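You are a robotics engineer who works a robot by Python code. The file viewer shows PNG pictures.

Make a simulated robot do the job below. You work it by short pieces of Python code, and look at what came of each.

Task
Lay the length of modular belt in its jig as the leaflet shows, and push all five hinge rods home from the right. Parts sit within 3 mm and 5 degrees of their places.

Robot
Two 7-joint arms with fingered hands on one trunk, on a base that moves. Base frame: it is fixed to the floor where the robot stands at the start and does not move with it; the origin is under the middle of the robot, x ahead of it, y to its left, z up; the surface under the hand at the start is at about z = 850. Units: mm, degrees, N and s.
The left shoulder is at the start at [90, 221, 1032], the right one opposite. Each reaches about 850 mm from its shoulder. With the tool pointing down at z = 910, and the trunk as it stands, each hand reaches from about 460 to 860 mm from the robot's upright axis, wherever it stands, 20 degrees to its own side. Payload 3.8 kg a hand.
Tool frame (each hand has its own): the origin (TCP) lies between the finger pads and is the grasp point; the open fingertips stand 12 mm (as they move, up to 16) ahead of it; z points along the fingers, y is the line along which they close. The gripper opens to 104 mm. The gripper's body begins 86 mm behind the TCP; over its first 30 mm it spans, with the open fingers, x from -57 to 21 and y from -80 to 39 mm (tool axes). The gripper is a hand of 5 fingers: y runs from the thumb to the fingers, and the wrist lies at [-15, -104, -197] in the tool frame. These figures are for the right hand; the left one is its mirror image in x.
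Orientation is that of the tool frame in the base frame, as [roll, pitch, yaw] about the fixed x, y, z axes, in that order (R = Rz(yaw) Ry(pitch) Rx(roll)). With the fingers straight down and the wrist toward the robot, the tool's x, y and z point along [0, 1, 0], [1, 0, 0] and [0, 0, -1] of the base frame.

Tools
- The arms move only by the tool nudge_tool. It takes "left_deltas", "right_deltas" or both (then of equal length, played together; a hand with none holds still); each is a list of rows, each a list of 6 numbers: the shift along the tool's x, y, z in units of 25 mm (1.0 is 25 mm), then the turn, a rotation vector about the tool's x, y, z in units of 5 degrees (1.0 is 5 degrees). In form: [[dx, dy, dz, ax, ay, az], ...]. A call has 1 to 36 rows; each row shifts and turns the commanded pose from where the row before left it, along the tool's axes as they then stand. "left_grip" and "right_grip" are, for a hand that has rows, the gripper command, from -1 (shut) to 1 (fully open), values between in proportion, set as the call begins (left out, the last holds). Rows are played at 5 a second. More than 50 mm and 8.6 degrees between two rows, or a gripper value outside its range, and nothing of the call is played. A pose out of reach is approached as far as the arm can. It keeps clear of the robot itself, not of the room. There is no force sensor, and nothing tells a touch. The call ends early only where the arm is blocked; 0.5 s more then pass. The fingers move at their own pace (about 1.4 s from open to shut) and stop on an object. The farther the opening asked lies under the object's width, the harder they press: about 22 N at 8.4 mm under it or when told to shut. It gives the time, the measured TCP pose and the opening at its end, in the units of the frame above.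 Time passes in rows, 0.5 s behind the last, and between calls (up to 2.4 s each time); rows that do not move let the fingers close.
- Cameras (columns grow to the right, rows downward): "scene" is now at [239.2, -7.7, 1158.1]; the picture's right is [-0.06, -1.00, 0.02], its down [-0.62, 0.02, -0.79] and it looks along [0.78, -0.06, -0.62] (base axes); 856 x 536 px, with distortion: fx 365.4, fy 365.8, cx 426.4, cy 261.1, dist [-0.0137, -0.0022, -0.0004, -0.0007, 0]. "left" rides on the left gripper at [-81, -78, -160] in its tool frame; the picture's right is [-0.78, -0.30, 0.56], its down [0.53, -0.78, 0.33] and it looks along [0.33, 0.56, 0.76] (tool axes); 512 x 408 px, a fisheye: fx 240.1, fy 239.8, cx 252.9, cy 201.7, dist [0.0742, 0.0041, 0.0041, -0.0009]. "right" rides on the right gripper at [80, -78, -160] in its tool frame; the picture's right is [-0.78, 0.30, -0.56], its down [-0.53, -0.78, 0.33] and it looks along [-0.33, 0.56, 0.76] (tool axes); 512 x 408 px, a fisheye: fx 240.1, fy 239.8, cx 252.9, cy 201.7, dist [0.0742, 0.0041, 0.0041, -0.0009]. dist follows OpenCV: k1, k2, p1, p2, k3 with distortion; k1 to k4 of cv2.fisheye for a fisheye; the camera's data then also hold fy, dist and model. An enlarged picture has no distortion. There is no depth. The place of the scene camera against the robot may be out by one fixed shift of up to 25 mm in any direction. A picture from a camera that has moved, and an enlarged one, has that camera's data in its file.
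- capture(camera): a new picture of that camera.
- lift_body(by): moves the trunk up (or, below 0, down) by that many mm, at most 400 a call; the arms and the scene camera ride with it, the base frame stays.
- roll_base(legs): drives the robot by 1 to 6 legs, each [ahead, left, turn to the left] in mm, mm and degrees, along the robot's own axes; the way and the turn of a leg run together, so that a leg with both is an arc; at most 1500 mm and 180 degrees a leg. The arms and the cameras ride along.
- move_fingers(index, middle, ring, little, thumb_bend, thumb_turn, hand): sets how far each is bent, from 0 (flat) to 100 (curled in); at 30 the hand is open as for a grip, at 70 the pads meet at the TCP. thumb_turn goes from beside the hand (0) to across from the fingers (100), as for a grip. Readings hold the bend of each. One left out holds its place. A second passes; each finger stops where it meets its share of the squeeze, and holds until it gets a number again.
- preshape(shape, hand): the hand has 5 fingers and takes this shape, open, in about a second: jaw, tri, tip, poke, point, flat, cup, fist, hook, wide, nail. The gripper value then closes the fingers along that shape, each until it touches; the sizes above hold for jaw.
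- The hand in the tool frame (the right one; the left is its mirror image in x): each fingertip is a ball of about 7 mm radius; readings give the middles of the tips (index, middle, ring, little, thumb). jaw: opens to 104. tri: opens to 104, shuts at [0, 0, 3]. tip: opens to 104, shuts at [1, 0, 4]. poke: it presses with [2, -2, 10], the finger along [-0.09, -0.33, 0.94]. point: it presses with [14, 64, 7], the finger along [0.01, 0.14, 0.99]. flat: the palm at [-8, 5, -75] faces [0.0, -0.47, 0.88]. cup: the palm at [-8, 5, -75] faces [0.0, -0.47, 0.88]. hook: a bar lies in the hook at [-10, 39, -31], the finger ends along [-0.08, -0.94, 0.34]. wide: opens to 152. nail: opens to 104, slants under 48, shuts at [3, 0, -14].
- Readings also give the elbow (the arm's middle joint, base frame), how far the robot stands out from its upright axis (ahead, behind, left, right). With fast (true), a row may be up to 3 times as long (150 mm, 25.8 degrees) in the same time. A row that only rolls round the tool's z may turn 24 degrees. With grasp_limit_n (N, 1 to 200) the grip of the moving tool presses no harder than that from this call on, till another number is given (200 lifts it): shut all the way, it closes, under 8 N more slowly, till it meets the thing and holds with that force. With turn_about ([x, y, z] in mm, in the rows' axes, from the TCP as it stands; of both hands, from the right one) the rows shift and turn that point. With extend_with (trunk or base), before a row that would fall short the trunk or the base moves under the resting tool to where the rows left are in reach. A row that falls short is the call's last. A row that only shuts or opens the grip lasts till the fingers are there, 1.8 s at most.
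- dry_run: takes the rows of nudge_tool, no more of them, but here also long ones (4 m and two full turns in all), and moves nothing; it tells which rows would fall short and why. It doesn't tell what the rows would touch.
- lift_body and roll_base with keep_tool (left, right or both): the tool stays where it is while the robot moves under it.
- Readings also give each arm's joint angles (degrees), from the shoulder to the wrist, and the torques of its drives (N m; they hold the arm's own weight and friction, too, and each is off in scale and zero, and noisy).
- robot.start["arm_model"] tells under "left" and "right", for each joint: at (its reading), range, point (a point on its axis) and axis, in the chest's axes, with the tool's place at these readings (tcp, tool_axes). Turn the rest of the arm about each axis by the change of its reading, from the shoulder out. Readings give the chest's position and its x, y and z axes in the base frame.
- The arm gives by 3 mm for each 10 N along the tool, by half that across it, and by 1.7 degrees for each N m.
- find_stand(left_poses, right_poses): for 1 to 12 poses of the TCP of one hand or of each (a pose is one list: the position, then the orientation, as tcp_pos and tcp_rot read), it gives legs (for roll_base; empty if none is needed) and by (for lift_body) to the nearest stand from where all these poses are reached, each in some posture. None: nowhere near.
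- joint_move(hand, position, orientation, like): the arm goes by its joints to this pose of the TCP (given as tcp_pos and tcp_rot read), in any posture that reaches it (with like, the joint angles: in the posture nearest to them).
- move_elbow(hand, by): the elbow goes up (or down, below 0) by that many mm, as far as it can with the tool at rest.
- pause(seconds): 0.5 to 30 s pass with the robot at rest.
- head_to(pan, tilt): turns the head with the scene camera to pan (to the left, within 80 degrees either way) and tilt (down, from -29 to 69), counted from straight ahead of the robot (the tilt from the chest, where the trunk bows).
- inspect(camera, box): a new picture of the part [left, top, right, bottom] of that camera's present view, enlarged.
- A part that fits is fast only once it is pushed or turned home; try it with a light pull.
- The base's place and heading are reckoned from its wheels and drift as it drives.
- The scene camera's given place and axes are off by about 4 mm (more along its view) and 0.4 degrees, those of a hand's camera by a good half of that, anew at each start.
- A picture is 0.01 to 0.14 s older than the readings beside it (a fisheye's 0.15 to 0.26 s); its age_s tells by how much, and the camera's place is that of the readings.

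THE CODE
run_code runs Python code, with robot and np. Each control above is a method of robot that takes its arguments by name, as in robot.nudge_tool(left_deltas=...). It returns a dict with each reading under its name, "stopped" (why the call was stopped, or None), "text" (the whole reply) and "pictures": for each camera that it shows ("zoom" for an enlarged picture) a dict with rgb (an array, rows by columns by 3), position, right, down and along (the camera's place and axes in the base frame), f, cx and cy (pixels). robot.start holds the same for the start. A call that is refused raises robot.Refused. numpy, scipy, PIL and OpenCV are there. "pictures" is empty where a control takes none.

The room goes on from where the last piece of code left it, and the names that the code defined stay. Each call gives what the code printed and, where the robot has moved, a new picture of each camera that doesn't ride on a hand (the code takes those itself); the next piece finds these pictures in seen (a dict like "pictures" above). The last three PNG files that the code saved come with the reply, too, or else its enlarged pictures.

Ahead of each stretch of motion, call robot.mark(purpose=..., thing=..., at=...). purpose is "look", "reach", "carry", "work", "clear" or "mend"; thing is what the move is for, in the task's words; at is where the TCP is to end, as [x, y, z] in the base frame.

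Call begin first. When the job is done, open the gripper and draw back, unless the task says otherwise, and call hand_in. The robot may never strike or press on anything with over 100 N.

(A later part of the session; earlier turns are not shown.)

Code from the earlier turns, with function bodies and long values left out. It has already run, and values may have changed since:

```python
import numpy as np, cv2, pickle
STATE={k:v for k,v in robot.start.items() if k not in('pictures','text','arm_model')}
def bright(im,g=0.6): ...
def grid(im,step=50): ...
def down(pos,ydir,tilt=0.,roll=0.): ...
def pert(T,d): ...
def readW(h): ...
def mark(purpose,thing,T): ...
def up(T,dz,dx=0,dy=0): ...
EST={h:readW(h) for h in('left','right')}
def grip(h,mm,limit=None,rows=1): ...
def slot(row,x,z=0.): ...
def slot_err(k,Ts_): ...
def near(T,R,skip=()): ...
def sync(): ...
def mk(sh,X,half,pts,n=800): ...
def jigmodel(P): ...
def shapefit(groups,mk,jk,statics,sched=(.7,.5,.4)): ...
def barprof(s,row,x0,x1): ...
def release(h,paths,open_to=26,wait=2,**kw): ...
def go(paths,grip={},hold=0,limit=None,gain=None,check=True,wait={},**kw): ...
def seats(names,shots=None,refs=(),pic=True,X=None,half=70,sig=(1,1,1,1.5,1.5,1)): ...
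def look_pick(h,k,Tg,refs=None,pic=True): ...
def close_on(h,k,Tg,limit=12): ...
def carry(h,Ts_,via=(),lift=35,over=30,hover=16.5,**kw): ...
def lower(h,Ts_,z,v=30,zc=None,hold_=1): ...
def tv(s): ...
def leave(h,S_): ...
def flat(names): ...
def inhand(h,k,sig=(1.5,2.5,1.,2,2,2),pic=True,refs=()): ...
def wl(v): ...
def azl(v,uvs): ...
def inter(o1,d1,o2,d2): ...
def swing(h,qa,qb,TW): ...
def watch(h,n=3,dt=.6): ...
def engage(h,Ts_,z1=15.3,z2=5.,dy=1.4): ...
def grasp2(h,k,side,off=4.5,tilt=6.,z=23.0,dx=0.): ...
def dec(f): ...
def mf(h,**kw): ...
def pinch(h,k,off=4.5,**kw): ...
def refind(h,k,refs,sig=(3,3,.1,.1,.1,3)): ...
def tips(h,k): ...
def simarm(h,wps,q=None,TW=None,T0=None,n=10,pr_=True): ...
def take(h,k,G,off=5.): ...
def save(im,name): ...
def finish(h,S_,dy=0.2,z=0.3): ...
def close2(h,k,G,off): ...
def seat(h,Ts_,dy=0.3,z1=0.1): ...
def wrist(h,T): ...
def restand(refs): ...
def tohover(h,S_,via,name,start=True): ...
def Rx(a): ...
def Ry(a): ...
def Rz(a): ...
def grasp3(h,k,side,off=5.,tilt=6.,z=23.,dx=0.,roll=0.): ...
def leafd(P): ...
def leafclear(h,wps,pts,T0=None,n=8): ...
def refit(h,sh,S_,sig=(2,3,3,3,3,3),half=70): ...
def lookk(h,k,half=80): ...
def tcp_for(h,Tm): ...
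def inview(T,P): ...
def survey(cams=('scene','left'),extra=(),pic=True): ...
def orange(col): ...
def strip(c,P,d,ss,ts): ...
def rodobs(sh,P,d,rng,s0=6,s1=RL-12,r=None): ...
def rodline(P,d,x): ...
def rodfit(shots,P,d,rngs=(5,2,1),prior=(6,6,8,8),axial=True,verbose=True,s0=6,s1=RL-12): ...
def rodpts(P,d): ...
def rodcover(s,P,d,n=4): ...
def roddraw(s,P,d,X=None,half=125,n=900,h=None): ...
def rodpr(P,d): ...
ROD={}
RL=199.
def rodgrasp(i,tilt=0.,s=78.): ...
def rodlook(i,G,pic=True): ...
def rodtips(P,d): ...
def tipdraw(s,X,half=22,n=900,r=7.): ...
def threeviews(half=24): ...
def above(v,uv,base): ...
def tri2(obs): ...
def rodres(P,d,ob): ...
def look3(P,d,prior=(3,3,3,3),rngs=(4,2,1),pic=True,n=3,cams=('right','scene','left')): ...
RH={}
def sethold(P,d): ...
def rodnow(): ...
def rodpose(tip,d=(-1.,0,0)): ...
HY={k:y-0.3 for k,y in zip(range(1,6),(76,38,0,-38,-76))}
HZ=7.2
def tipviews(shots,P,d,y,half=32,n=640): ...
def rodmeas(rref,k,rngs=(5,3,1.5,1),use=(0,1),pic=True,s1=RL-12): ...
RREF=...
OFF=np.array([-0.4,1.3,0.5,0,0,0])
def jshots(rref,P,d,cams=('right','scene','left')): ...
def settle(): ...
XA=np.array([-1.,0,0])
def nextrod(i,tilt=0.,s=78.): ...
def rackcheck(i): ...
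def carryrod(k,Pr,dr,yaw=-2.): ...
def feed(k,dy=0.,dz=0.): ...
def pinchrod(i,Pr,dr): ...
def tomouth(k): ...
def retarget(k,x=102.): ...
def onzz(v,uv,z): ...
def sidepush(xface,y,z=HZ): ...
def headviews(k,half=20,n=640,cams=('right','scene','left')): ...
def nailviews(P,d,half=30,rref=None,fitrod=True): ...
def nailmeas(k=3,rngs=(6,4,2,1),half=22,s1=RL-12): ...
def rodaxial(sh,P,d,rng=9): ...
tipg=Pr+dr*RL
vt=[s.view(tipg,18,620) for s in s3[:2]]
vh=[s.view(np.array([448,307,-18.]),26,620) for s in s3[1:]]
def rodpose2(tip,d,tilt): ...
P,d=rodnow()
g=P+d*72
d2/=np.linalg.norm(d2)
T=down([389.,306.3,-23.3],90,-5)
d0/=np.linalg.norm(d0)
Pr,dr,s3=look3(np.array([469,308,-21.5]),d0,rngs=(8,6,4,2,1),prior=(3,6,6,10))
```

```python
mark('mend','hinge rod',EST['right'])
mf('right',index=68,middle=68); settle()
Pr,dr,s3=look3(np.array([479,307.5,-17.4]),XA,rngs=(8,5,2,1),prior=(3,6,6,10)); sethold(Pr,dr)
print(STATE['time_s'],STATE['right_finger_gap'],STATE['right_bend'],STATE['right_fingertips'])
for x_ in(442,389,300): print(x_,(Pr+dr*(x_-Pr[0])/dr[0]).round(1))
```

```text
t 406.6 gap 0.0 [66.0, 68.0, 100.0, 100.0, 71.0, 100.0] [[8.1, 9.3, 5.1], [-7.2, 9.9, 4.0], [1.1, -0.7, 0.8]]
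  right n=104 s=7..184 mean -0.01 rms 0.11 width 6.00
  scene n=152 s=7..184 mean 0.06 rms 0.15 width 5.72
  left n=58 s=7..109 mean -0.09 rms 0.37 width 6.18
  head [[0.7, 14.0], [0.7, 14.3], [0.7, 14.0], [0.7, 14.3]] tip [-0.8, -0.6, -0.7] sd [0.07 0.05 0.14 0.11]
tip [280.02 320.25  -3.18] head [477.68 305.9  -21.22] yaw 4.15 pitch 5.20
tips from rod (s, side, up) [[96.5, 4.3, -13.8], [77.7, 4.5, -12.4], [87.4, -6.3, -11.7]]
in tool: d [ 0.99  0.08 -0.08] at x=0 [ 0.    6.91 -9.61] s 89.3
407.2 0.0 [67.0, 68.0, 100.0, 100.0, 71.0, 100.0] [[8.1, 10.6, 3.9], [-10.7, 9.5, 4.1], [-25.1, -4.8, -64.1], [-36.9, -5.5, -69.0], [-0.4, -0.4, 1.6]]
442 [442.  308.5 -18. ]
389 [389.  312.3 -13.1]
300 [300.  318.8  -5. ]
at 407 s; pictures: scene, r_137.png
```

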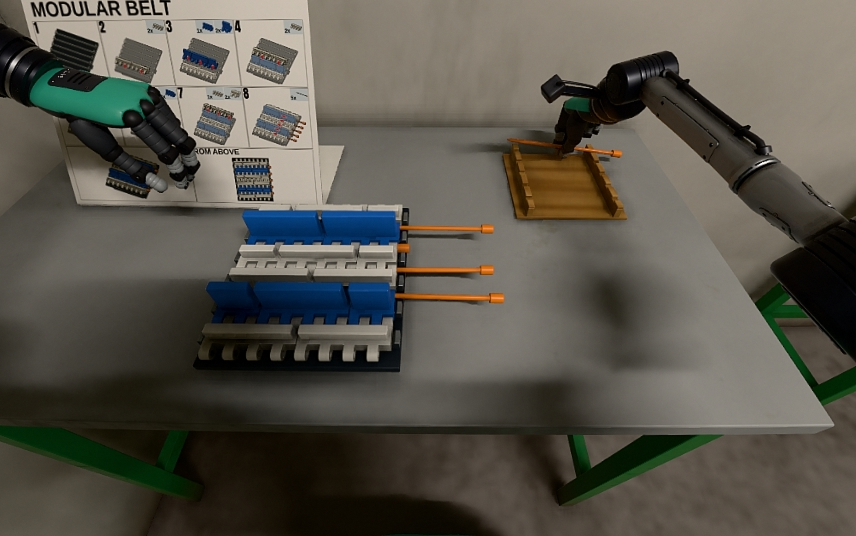

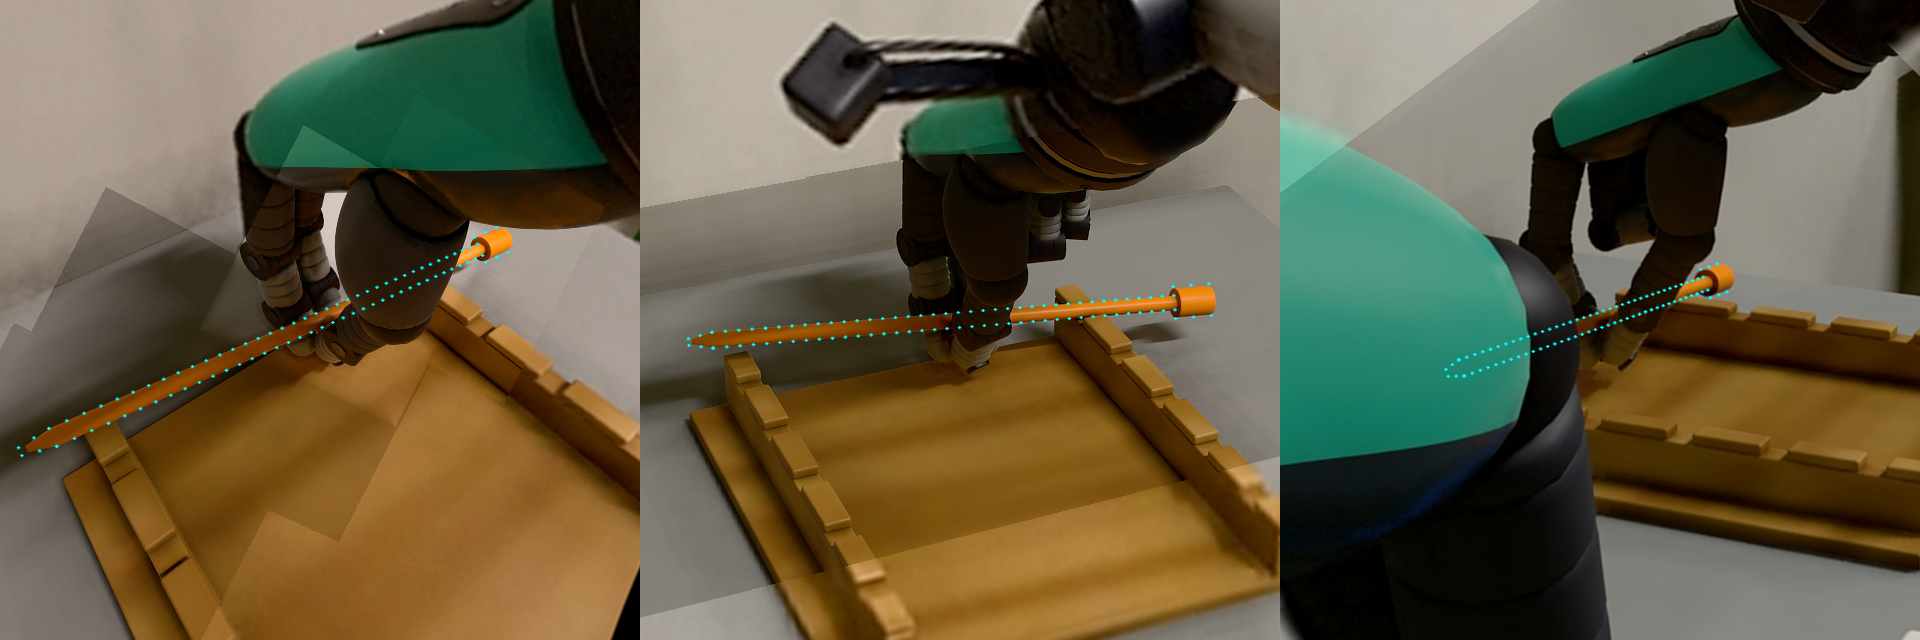

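```python
mf('right',index=68.8,middle=68.8,thumb_bend=67); settle()
Pr,dr,s3=look3(np.array([478,307.5,-17.4]),XA,rngs=(8,5,2,1),prior=(3,6,6,10)); sethold(Pr,dr)
print(STATE['time_s'],STATE['right_finger_gap'],STATE['right_bend'],STATE['right_fingertips'])
for x_ in(442,389,300): print(x_,(Pr+dr*(x_-Pr[0])/dr[0]).round(1))
```

```text
t 408.6 gap 6.8 [68.0, 68.0, 100.0, 100.0, 67.0, 100.0] [[5.4, 9.6, 3.6], [-11.5, 10.4, 3.5], [0.5, -11.0, 2.8]]
  right n=109 s=7..184 mean 0.01 rms 0.07 width 5.95
  scene n=154 s=7..184 mean 0.06 rms 0.12 width 5.82
  left n=49 s=49..114 mean -0.12 rms 0.44 width 6.08
  head [[-0.3, 14.3], [-0.3, 14.1], [-0.3, 14.2]] tip [-1.9, -0.9, -1.0] sd [0.07 0.06 0.16 0.13]
tip [279.72 311.88 -12.99] head [478.57 307.99 -19.66] yaw 1.12 pitch 1.92
tips from rod (s, side, up) [[94.8, 6.3, -9.6], [78.0, 7.4, -8.8], [89.5, -14.2, -10.4]]
in tool: d [ 1.    0.02 -0.03] at x=0 [ 0.    4.01 -6.32] s 89.6
409.2 6.8 [68.0, 68.0, 100.0, 100.0, 67.0, 100.0] [[5.4, 9.6, 3.6], [-11.5, 10.4, 3.5], [-25.1, -4.8, -64.1], [-36.9, -5.5, -69.0], [0.5, -11.0, 2.8]]
442 [442.  308.7 -18.4]
389 [389.  309.7 -16.7]
300 [300.  311.5 -13.7]
at 409 s; pictures: scene, r_138.png
```

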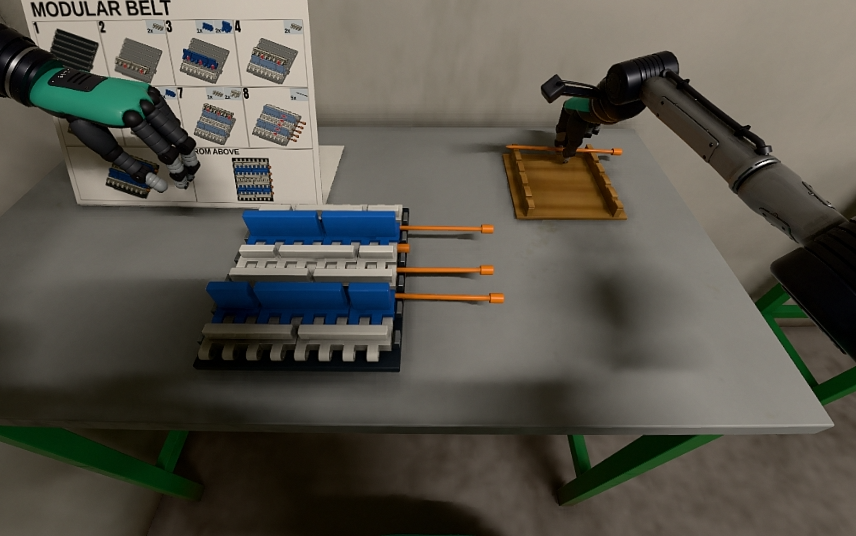

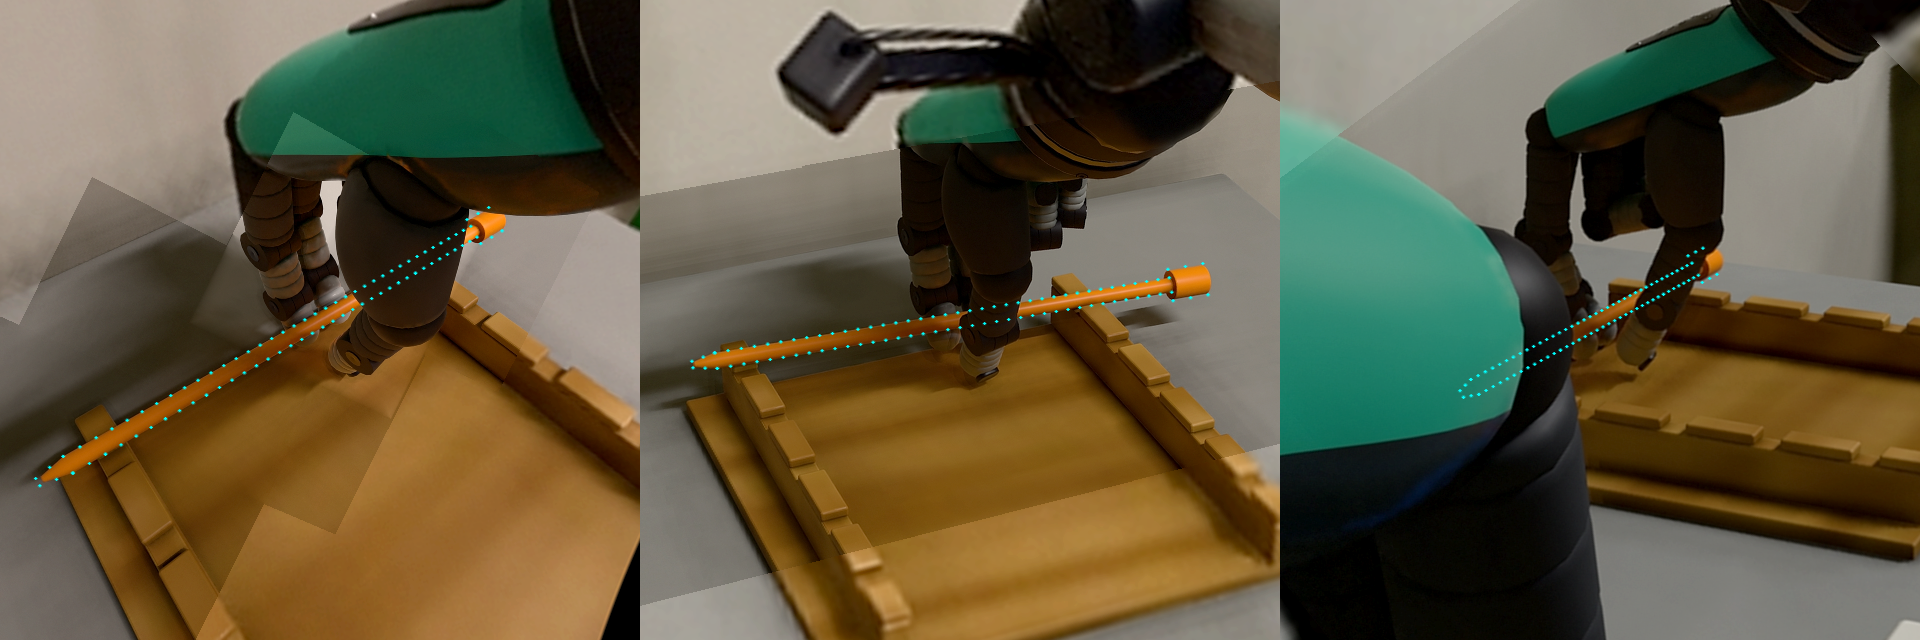

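```python
RTOOL=np.array([0,0.2,3.5]); ROD[5]=(np.array([478.7,308.,-17.4]),XA)
G=rodgrasp(5,-5,s=77.); print(G[:3,3]); mark('mend','hinge rod',G)
go({'right':[(G,25,0)]},grip={'right':18},wait={'right':2},hold=3)
s3=threeviews()
for s in s3: rodcover(s,*ROD[5],n=3)
Pr,dr=rodfit(s3,*ROD[5],rngs=(6,4,2,1),prior=(3,3,3,3)); print(rodpr(Pr,dr)); rodtips(Pr,dr); sethold(Pr,dr)
print('reading',readW('right')[:3,3].round(1),'EST',EST['right'][:3,3].round(1),STATE['right_finger_gap'],STATE['right_fingertips'])
for x_ in(442,402,300): print(x_,(Pr+dr*(x_-Pr[0])/dr[0]).round(1))
save(np.hstack([roddraw(s,Pr,dr,n=640) for s in s3]),'r.png')
```

```text
[401.7  307.5  -13.93]
right rows 10 at [401.7 307.5 -13.9] err [2.24 0.33 2.33 0.3  0.1  0.01] gap 19.5 elbow [ 455. -143.  170.]
  right n=148 s=54..184 mean 0.01 rms 0.15 width 5.88
  scene n=215 s=7..184 mean 0.08 rms 0.14 width 5.89
  left n=100 s=17..117 mean -0.16 rms 0.38 width 6.14
  head [[0.8, 14.1], [0.8, 14.3], [0.8, 14.1], [0.8, 14.4], [0.8, 14.4]] tip [-0.8, -0.0, -0.2] sd [0.06 0.05 0.14 0.12]
tip [279.02 311.07 -12.26] head [477.88 307.15 -18.79] yaw 1.13 pitch 1.88
tips from rod (s, side, up) [[85.4, 15.1, 0.7], [67.3, 15.7, 0.2], [75.0, -18.1, -1.8]]
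in tool: d [ 1.    0.02 -0.03] at x=0 [0.   0.94 2.45] s 76.2
reading [403.9 307.8 -11.6] EST [401.7 307.5 -13.9] 19.5 [[8.8, 16.2, 2.8], [-9.2, 16.4, 3.9], [-25.0, -7.3, -54.9], [-36.5, -8.1, -61.8], [-0.8, -17.3, 2.7]]
442 [442.  307.9 -17.6]
402 [402.  308.6 -16.3]
300 [300.  310.7 -12.9]
at 412 s; pictures: scene, tp_139.png, r_140.png
```

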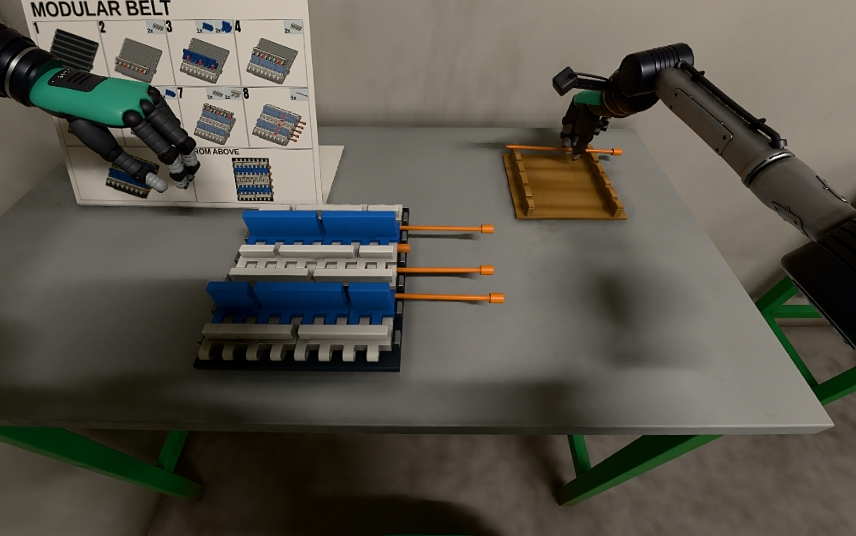

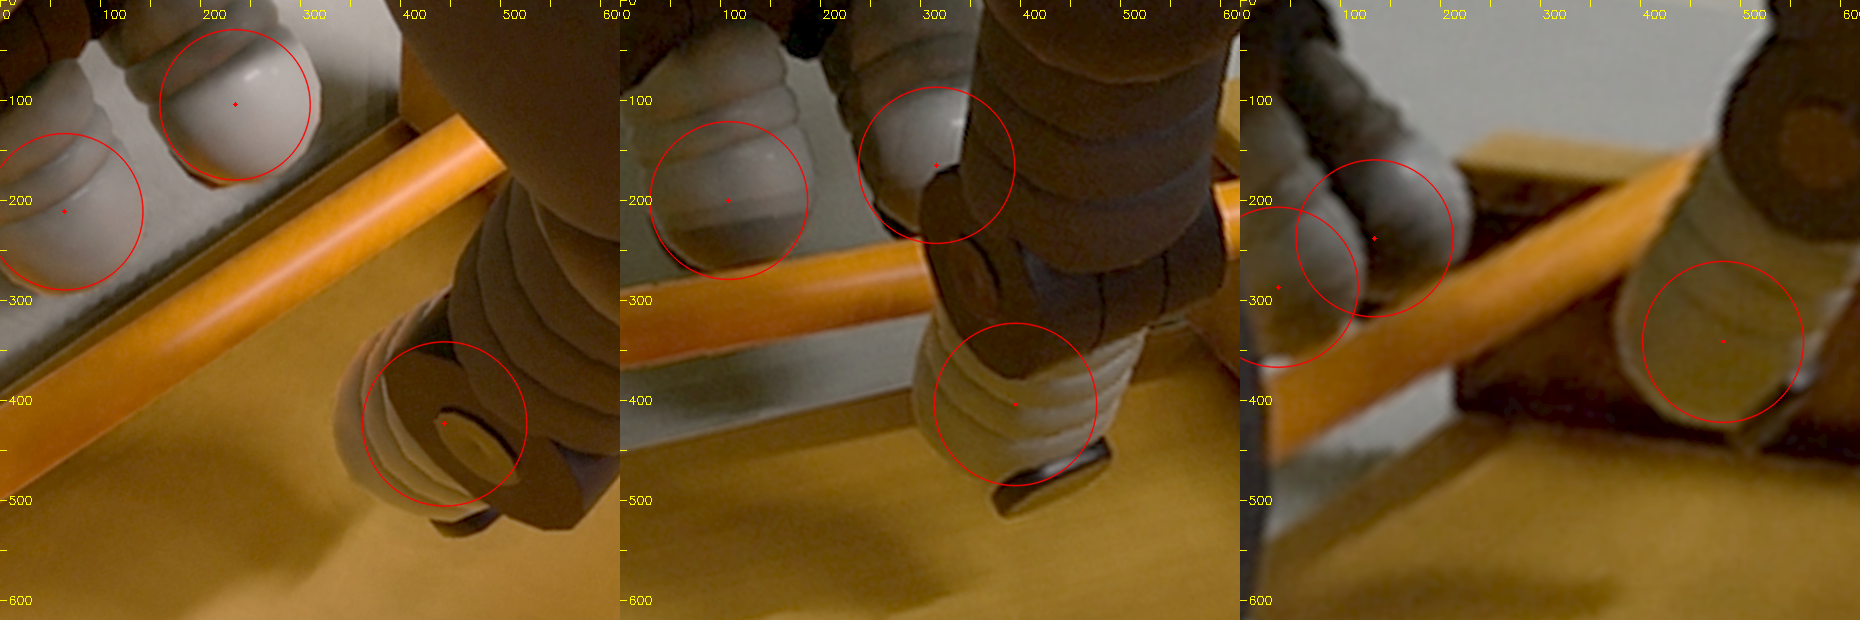

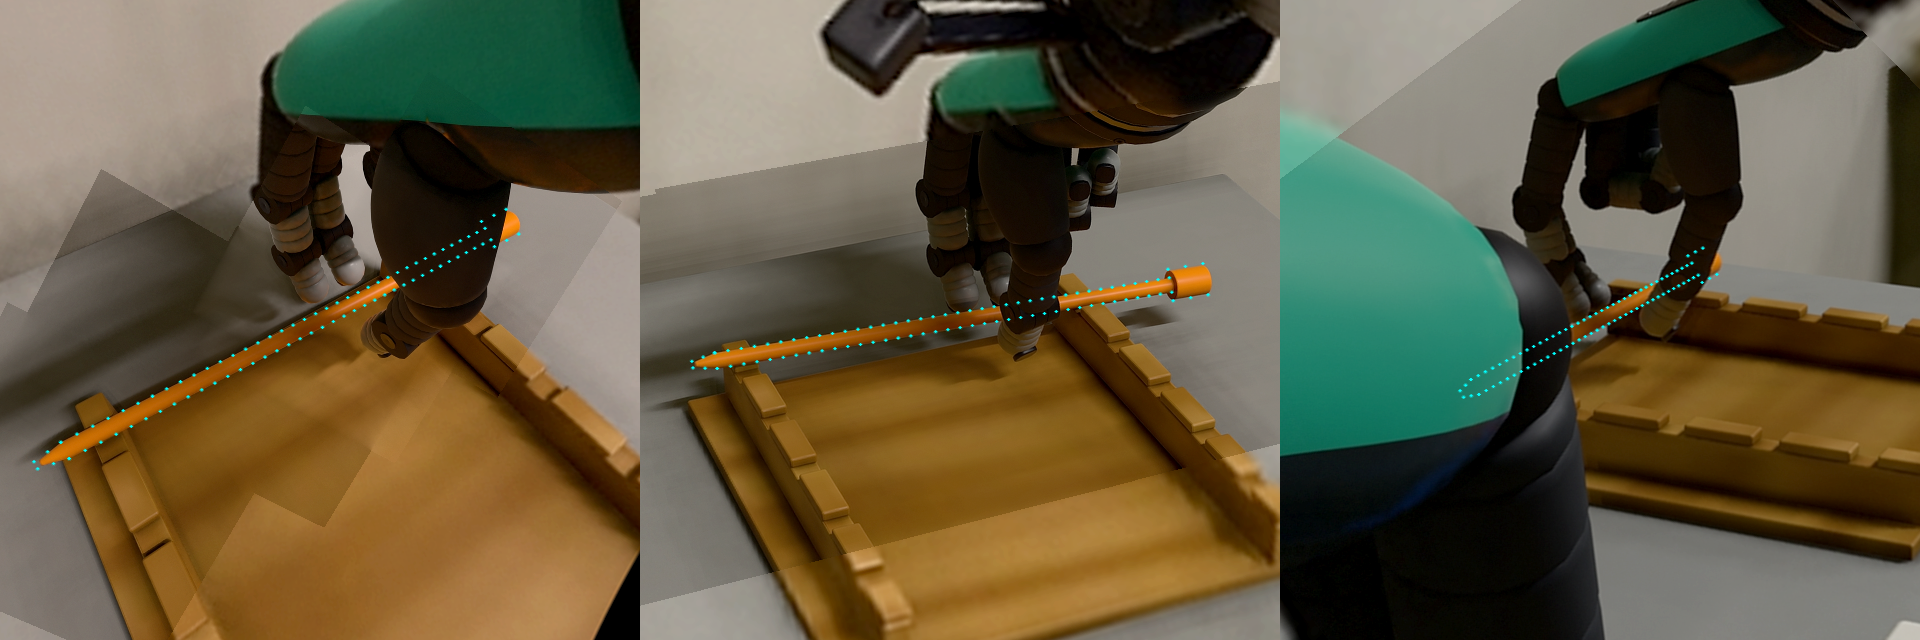

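```python
ROD[5]=(Pr,dr); mark('mend','hinge rod',EST['right'])
grip('right',0,limit=5,rows=4)
s3=threeviews()
for s in s3: rodcover(s,*ROD[5],n=3)
Pr,dr=rodfit(s3,*ROD[5],rngs=(6,4,2,1),prior=(3,3,4,4)); print(rodpr(Pr,dr)); rodtips(Pr,dr); sethold(Pr,dr)
```

```text
t 413.7 gap 2.2 [70.0, 70.0, 98.0, 99.0, 69.0, 100.0] [[8.5, 6.6, 3.7], [-9.4, 7.1, 3.5], [-24.5, -7.1, -59.4], [-36.5, -8.1, -66.3], [-0.2, -9.7, 3.2]]
  right n=98 s=84..184 mean 0.00 rms 0.13 width 5.87
  scene n=219 s=7..184 mean 0.10 rms 0.15 width 5.85
  left n=74 s=7..119 mean -0.19 rms 0.36 width 5.76
  head [[-0.2, 14.2], [-0.2, 14.0], [-0.2, 14.2], [-0.2, 14.0], [-0.2, 14.0]] tip [-1.9, -1.0, -1.0] sd [0.07 0.06 0.18 0.15]
tip [279.11 306.16 -16.89] head [478.09 308.66 -18.15] yaw -0.72 pitch 0.36
tips from rod (s, side, up) [[84.8, 6.8, 0.6], [66.9, 7.1, 0.9], [76.3, -9.6, -0.3]]
in tool: d [ 1.   -0.01 -0.01] at x=0 [ 0.   -0.12  3.74] s 76.4
at 414 s; pictures: scene, tp_141.png
```

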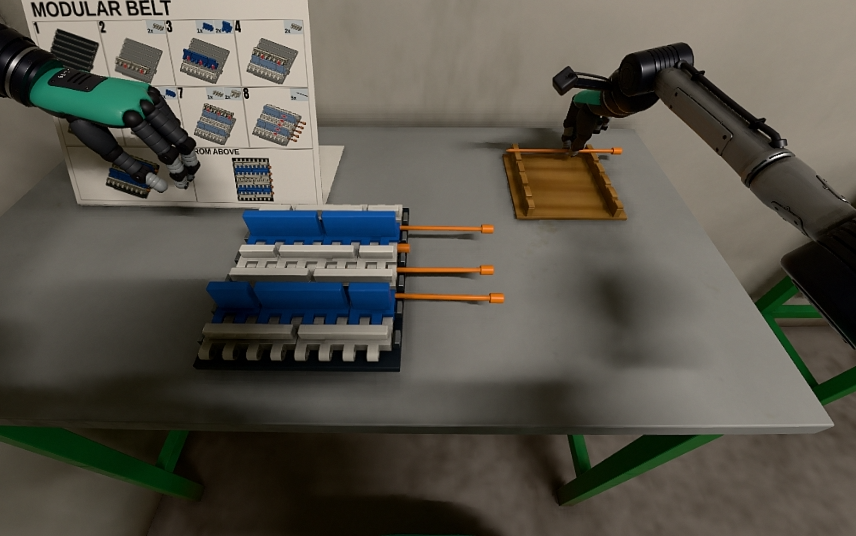

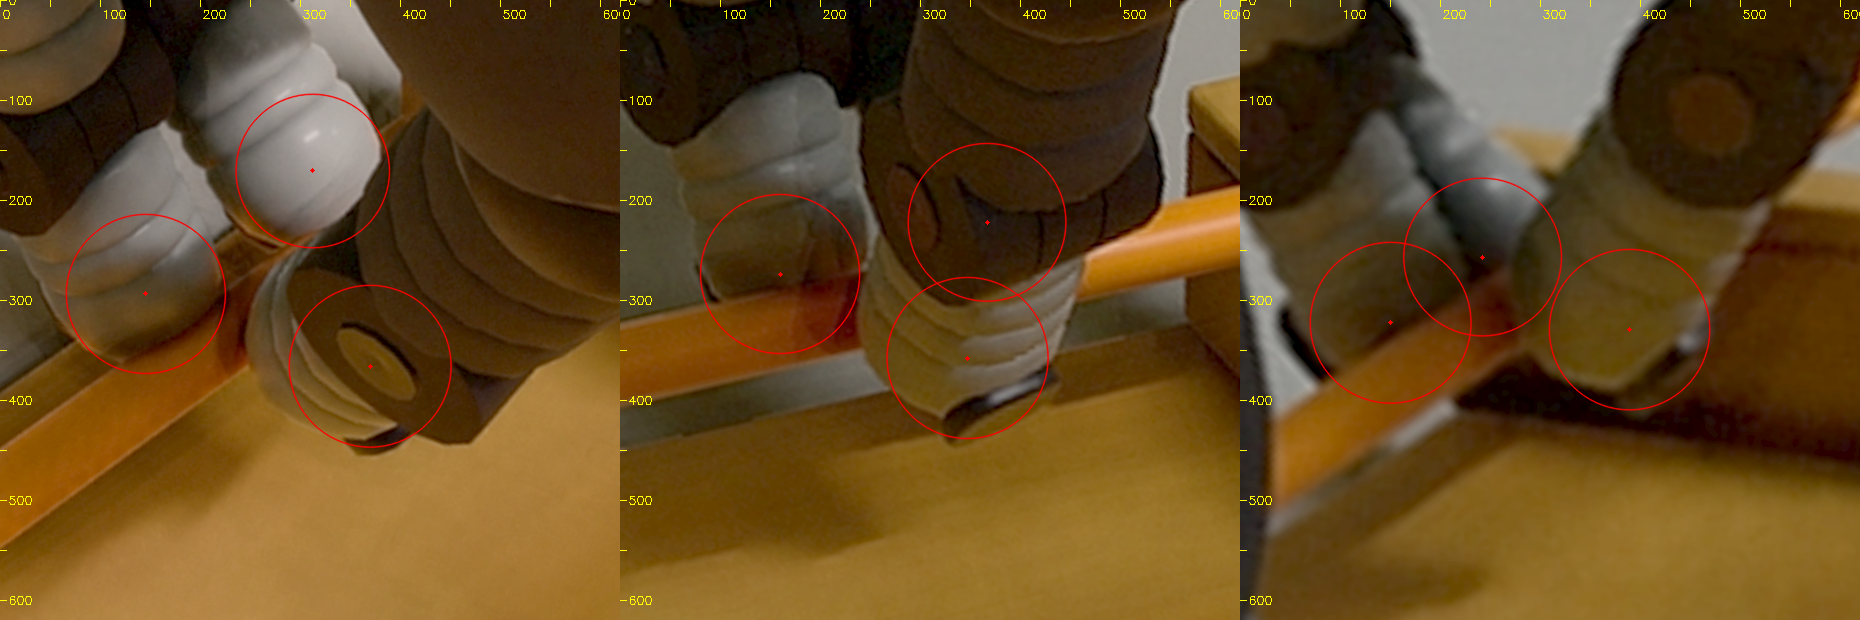

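```python
T=up(EST['right'],-2.6,0,0.2); mark('mend','hinge rod',T)
go({'right':[(T,12,0)]},grip={'right':14},wait={'right':1},hold=2)
EST['right']=pert(EST['right'],[.5,0,1.7,0,0,0]); ROD[5]=(np.array([478.2,307.6,-17.35]),XA)
Pr,dr,s3=rackcheck(5); sethold(Pr,dr)
```

```text
right rows 6 at [401.7 307.7 -16.5] err [ 0.03 -0.82  0.23  0.3   0.1   0.01] gap 12.7 elbow [ 452. -142.  172.]
  right n=148 s=54..184 mean -0.02 rms 0.10 width 6.01
  scene n=215 s=7..184 mean -0.01 rms 0.18 width 5.85
  left n=98 s=44..117 mean 0.07 rms 0.29 width 6.08
  head [[-1.2, 14.3], [-1.2, 14.1], [-1.2, 14.4], [-1.2, 14.3], [-1.2, 14.3], [-1.3, 14.2]] tip [-0.9, -1.1, -1.2] sd [0.06 0.05 0.15 0.13]
tip [280.46 308.48 -19.04] head [479.44 310.56 -19.81] yaw -0.60 pitch 0.22
tips from rod (s, side, up) [[87.0, 13.3, 1.7], [68.4, 12.1, 2.0], [77.2, -16.7, 1.0]]
reading [401.7 306.9 -16.3] EST [402.2 307.7 -14.8] 12.7 [[9.9, 14.9, 4.3], [-8.7, 14.0, 3.9], [-24.9, -7.6, -54.6], [-37.4, -9.1, -61.9], [-0.2, -14.9, 2.4]]
in tool: d [ 1.   -0.01 -0.  ] at x=0 [0.   1.64 4.84] s 77.2
at 416 s; pictures: scene, tp_142.png
```

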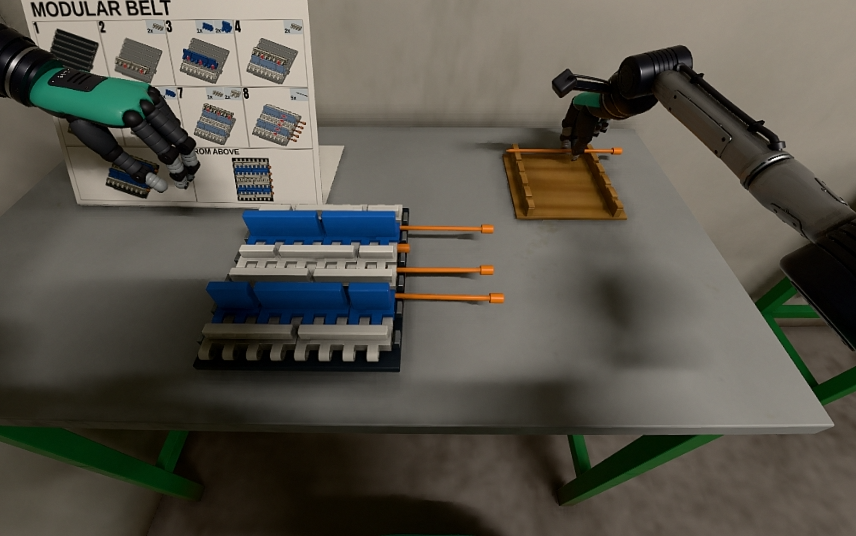

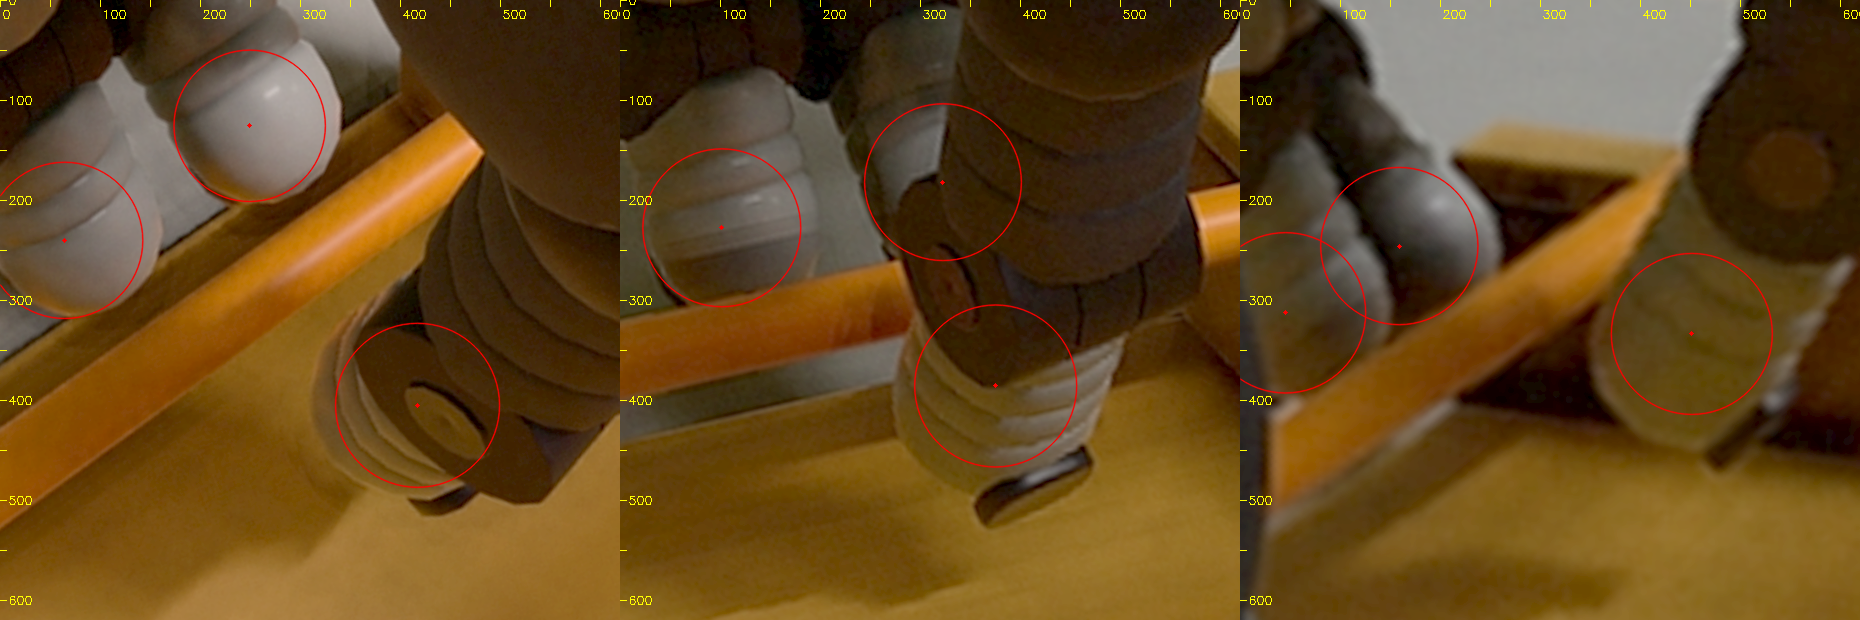

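```python
EST['right']=pert(EST['right'],[-.3,-1.2,-.9,0,0,0])
T=up(EST['right'],1.0,2.5,0.); mark('mend','hinge rod',T)
go({'right':[(T,12,0)]},hold=1)
grip('right',0,limit=3.5,rows=5)
ROD[5]=(np.array([478.6,306.8,-17.4]),XA)
Pr,dr,s3=rackcheck(5); sethold(Pr,dr); print(STATE['right_bend'])
```

```text
right rows 4 at [404.4 306.5 -14.7] err [-0.96  1.22 -0.37  0.3   0.2   0.01] gap 12.7 elbow [ 454. -143.  171.]
t 418.7 gap 0.4 [68.0, 69.0, 99.0, 100.0, 70.0, 100.0] [[8.9, 7.6, 4.6], [-8.6, 7.4, 4.9], [-25.1, -6.1, -61.0], [-35.3, -6.6, -67.0], [-0.1, -9.6, 2.7]]
  right n=121 s=77..184 mean -0.00 rms 0.16 width 5.87
  scene n=216 s=7..184 mean 0.08 rms 0.17 width 5.82
  left n=78 s=12..122 mean -0.14 rms 0.32 width 5.65
  head [[2.0, 14.0], [1.9, 14.1], [2.0, 14.0], [1.9, 14.1], [2.0, 14.2]] tip [-1.3, 0.1, 0.1] sd [0.07 0.06 0.17 0.14]
tip [277.7  306.62 -16.42] head [476.7  305.06 -16.91] yaw 0.45 pitch 0.14
tips from rod (s, side, up) [[81.3, 8.8, -1.9], [63.8, 8.7, -2.2], [72.1, -8.5, -1.5]]
reading [403.4 307.6 -15.1] EST [404.4 306.5 -14.7] 0.4 [[8.9, 7.6, 4.6], [-8.6, 7.4, 4.9], [-25.1, -6.1, -61.0], [-35.3, -6.6, -67.0], [-0.1, -9.6, 2.7]]
in tool: d [ 1.    0.01 -0.  ] at x=0 [ 0.   -1.04  1.92] s 72.3
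[68.0, 69.0, 99.0, 100.0, 70.0, 100.0]
at 419 s; pictures: scene, tp_143.png
```

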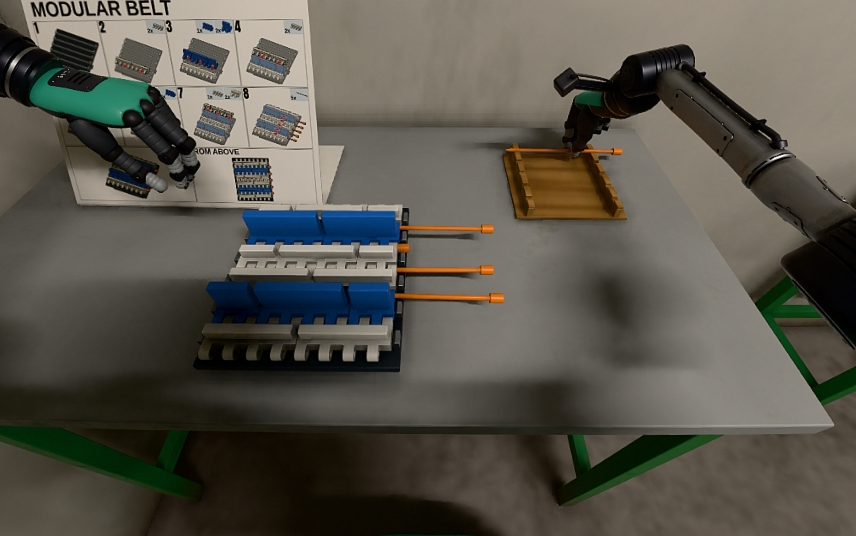

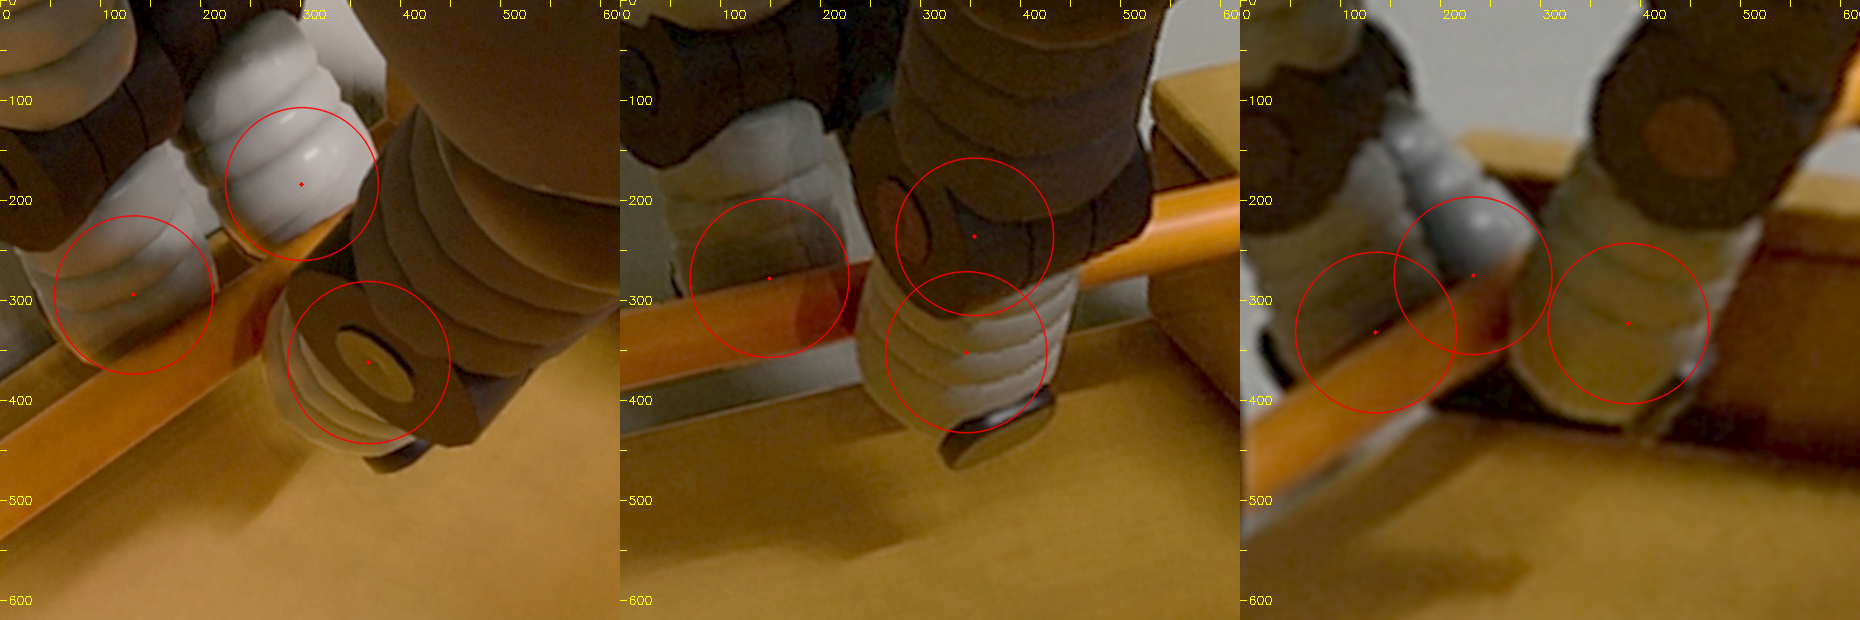

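```python
RH['P']=RH['P']+[0,.5,.9]
T=up(EST['right'],12); mark('carry','hinge rod',T)
go({'right':[(T,35,0)]},hold=5)
print(STATE['time_s'],STATE['right_finger_gap'],STATE['right_bend'],STATE['right_fingertips'])
s3=threeviews()
for s in s3: rodcover(s,*rodnow(),n=3)
Pr,dr=rodfit(s3,*rodnow(),rngs=(6,4,2,1),prior=(3,3,6,6)); print(rodpr(Pr,dr)); rodtips(Pr,dr); sethold(Pr,dr)
```

```text
right rows 8 at [404.4 306.5  -2.7] err [-0.58  0.08 -0.17  0.3   0.1   0.01] gap 0.4 elbow [ 456. -139.  174.]
420.4 0.4 [68.0, 70.0, 99.0, 100.0, 70.0, 100.0] [[9.5, 7.6, 4.9], [-8.5, 7.5, 4.8], [-25.6, -5.9, -62.6], [-35.3, -6.6, -67.0], [-0.5, -10.3, 3.3]]
  right n=126 s=72..184 mean -0.01 rms 0.13 width 5.89
  scene n=219 s=7..184 mean 0.10 rms 0.12 width 5.77
  left n=92 s=9..119 mean -0.22 rms 0.35 width 5.72
  head [[0.0, 14.4], [0.0, 14.2], [0.1, 14.1]] tip [-2.6, -1.5] sd [0.06 0.06 0.16 0.13]
tip [277.77 310.49  -6.92] head [476.63 303.42  -4.71] yaw 2.04 pitch -0.64
tips from rod (s, side, up) [[82.1, 8.2, -1.3], [64.1, 8.7, -1.4], [71.5, -9.4, -1.4]]
in tool: d [1.   0.03 0.01] at x=0 [ 0.   -0.75  2.73] s 72.3
at 420 s; pictures: scene, tp_144.png
```

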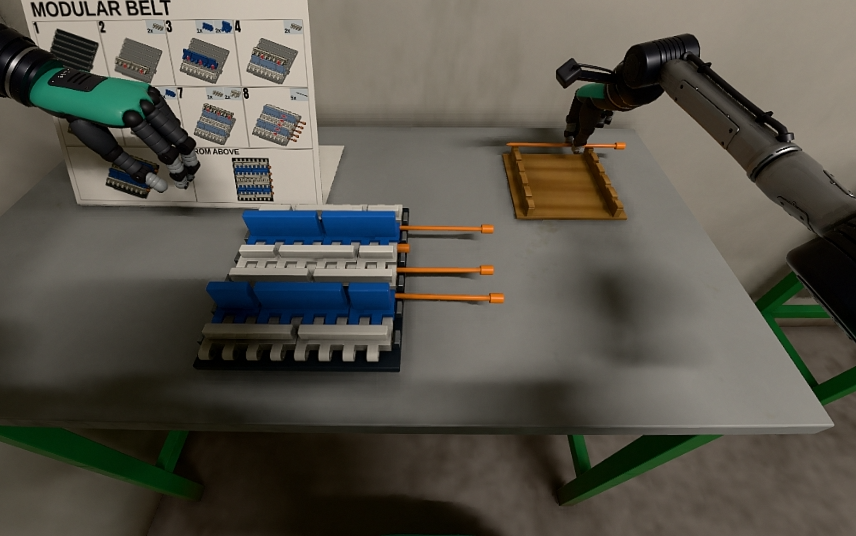

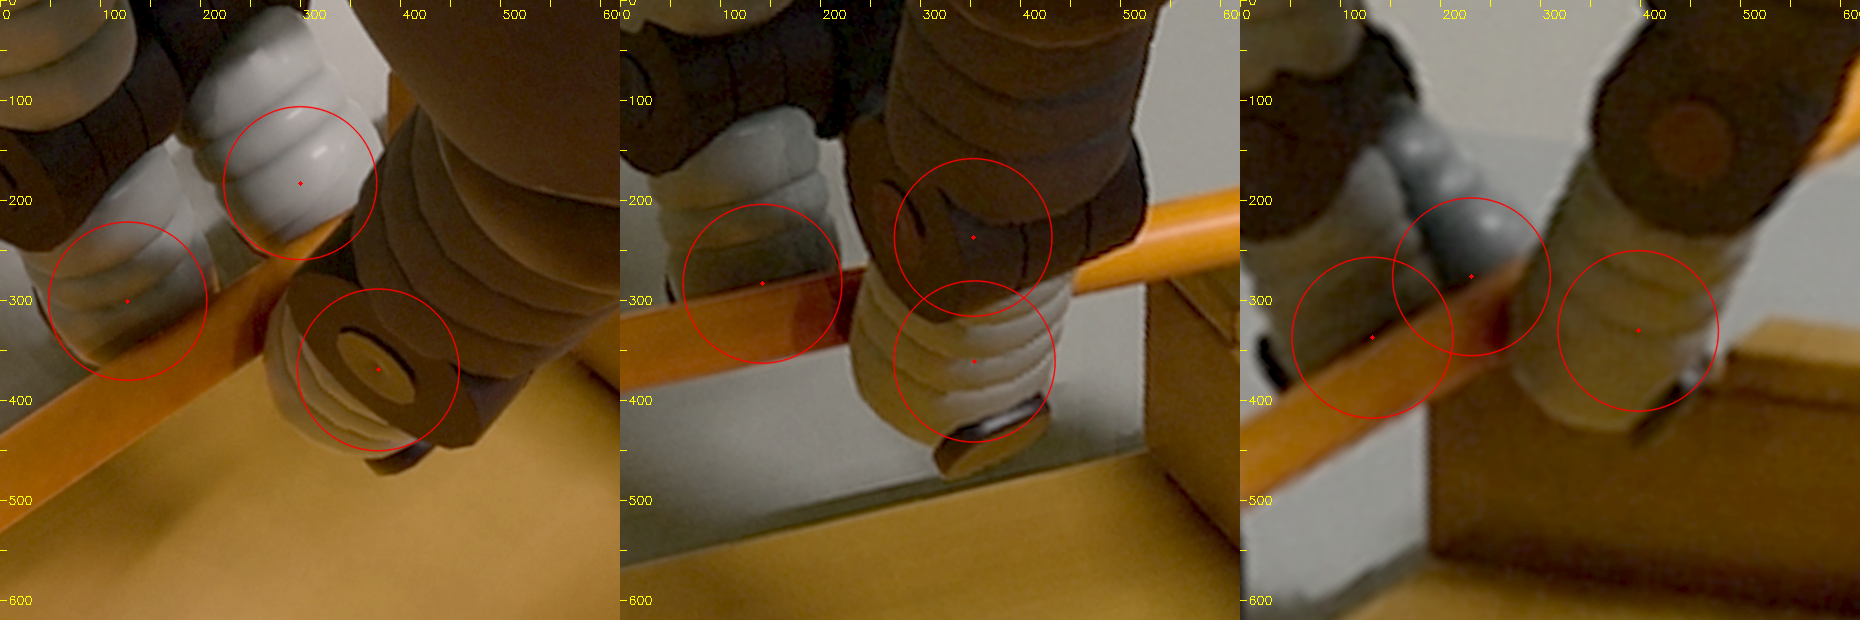

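```python
RH['d']=np.array([1,.028,.003]); RH['d']/=np.linalg.norm(RH['d']); RH['P']=np.array([0,-.4,3.1])-RH['d']*73
T=pert(rodpose([117,HY[5],HZ]),-OFF*.4); E=EST['right']; mark('carry','hinge rod',T)
go({'right':[(up(E,38,-10,-25),120,20),(up(T,32,8,4),200,18),(T,70,0)]},hold=3)
print(STATE['time_s'],STATE['right_finger_gap'],STATE['right_bend'],STATE['right_fingertips'])
sh=rodmeas(RREF[5],5,rngs=(8,6,4,2,1),use=(0,1,2))
```

```text
right rows 18 at [243.2 -76.4  10.1] err [-0.88  0.32 -0.1   0.09  0.03  0.01] gap 0.4 elbow [ 565. -253.  109.]
424.1 0.4 [68.0, 70.0, 99.0, 100.0, 70.0, 100.0] [[9.5, 7.6, 4.9], [-7.6, 6.9, 5.3], [-25.6, -5.9, -62.6], [-35.3, -6.6, -67.0], [0.3, -10.5, 4.2]]
hand by camera - reading [-0.65  0.88  0.35 -0.03  0.1  -0.06]
  right n=107 s=74..184 mean -0.09 rms 0.10 width 5.85
  scene n=104 s=22..184 mean 0.06 rms 0.13 width 5.80
  left n=215 s=9..184 mean -0.02 rms 0.29 width 5.60
  head [] tip [-2.1, -1.9, -1.8, -1.9, -1.8] sd [0.02 0.05 0.05 0.1 ]
tip [117.5  -77.42   6.1 ] head [316.48 -74.81   7.92] yaw -0.75 pitch -0.53
tips from rod (s, side, up) [[84.5, 8.0, -1.6], [67.4, 7.6, -2.3], [75.0, -9.9, -1.1]]
in tool: d [1.   0.01 0.01] at x=0 [ 0.   -0.57  3.11] s 74.9
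reading - EST [ 0.65 -0.88 -0.35  0.03 -0.1   0.06]
at 424 s; pictures: scene, r_145.png
```

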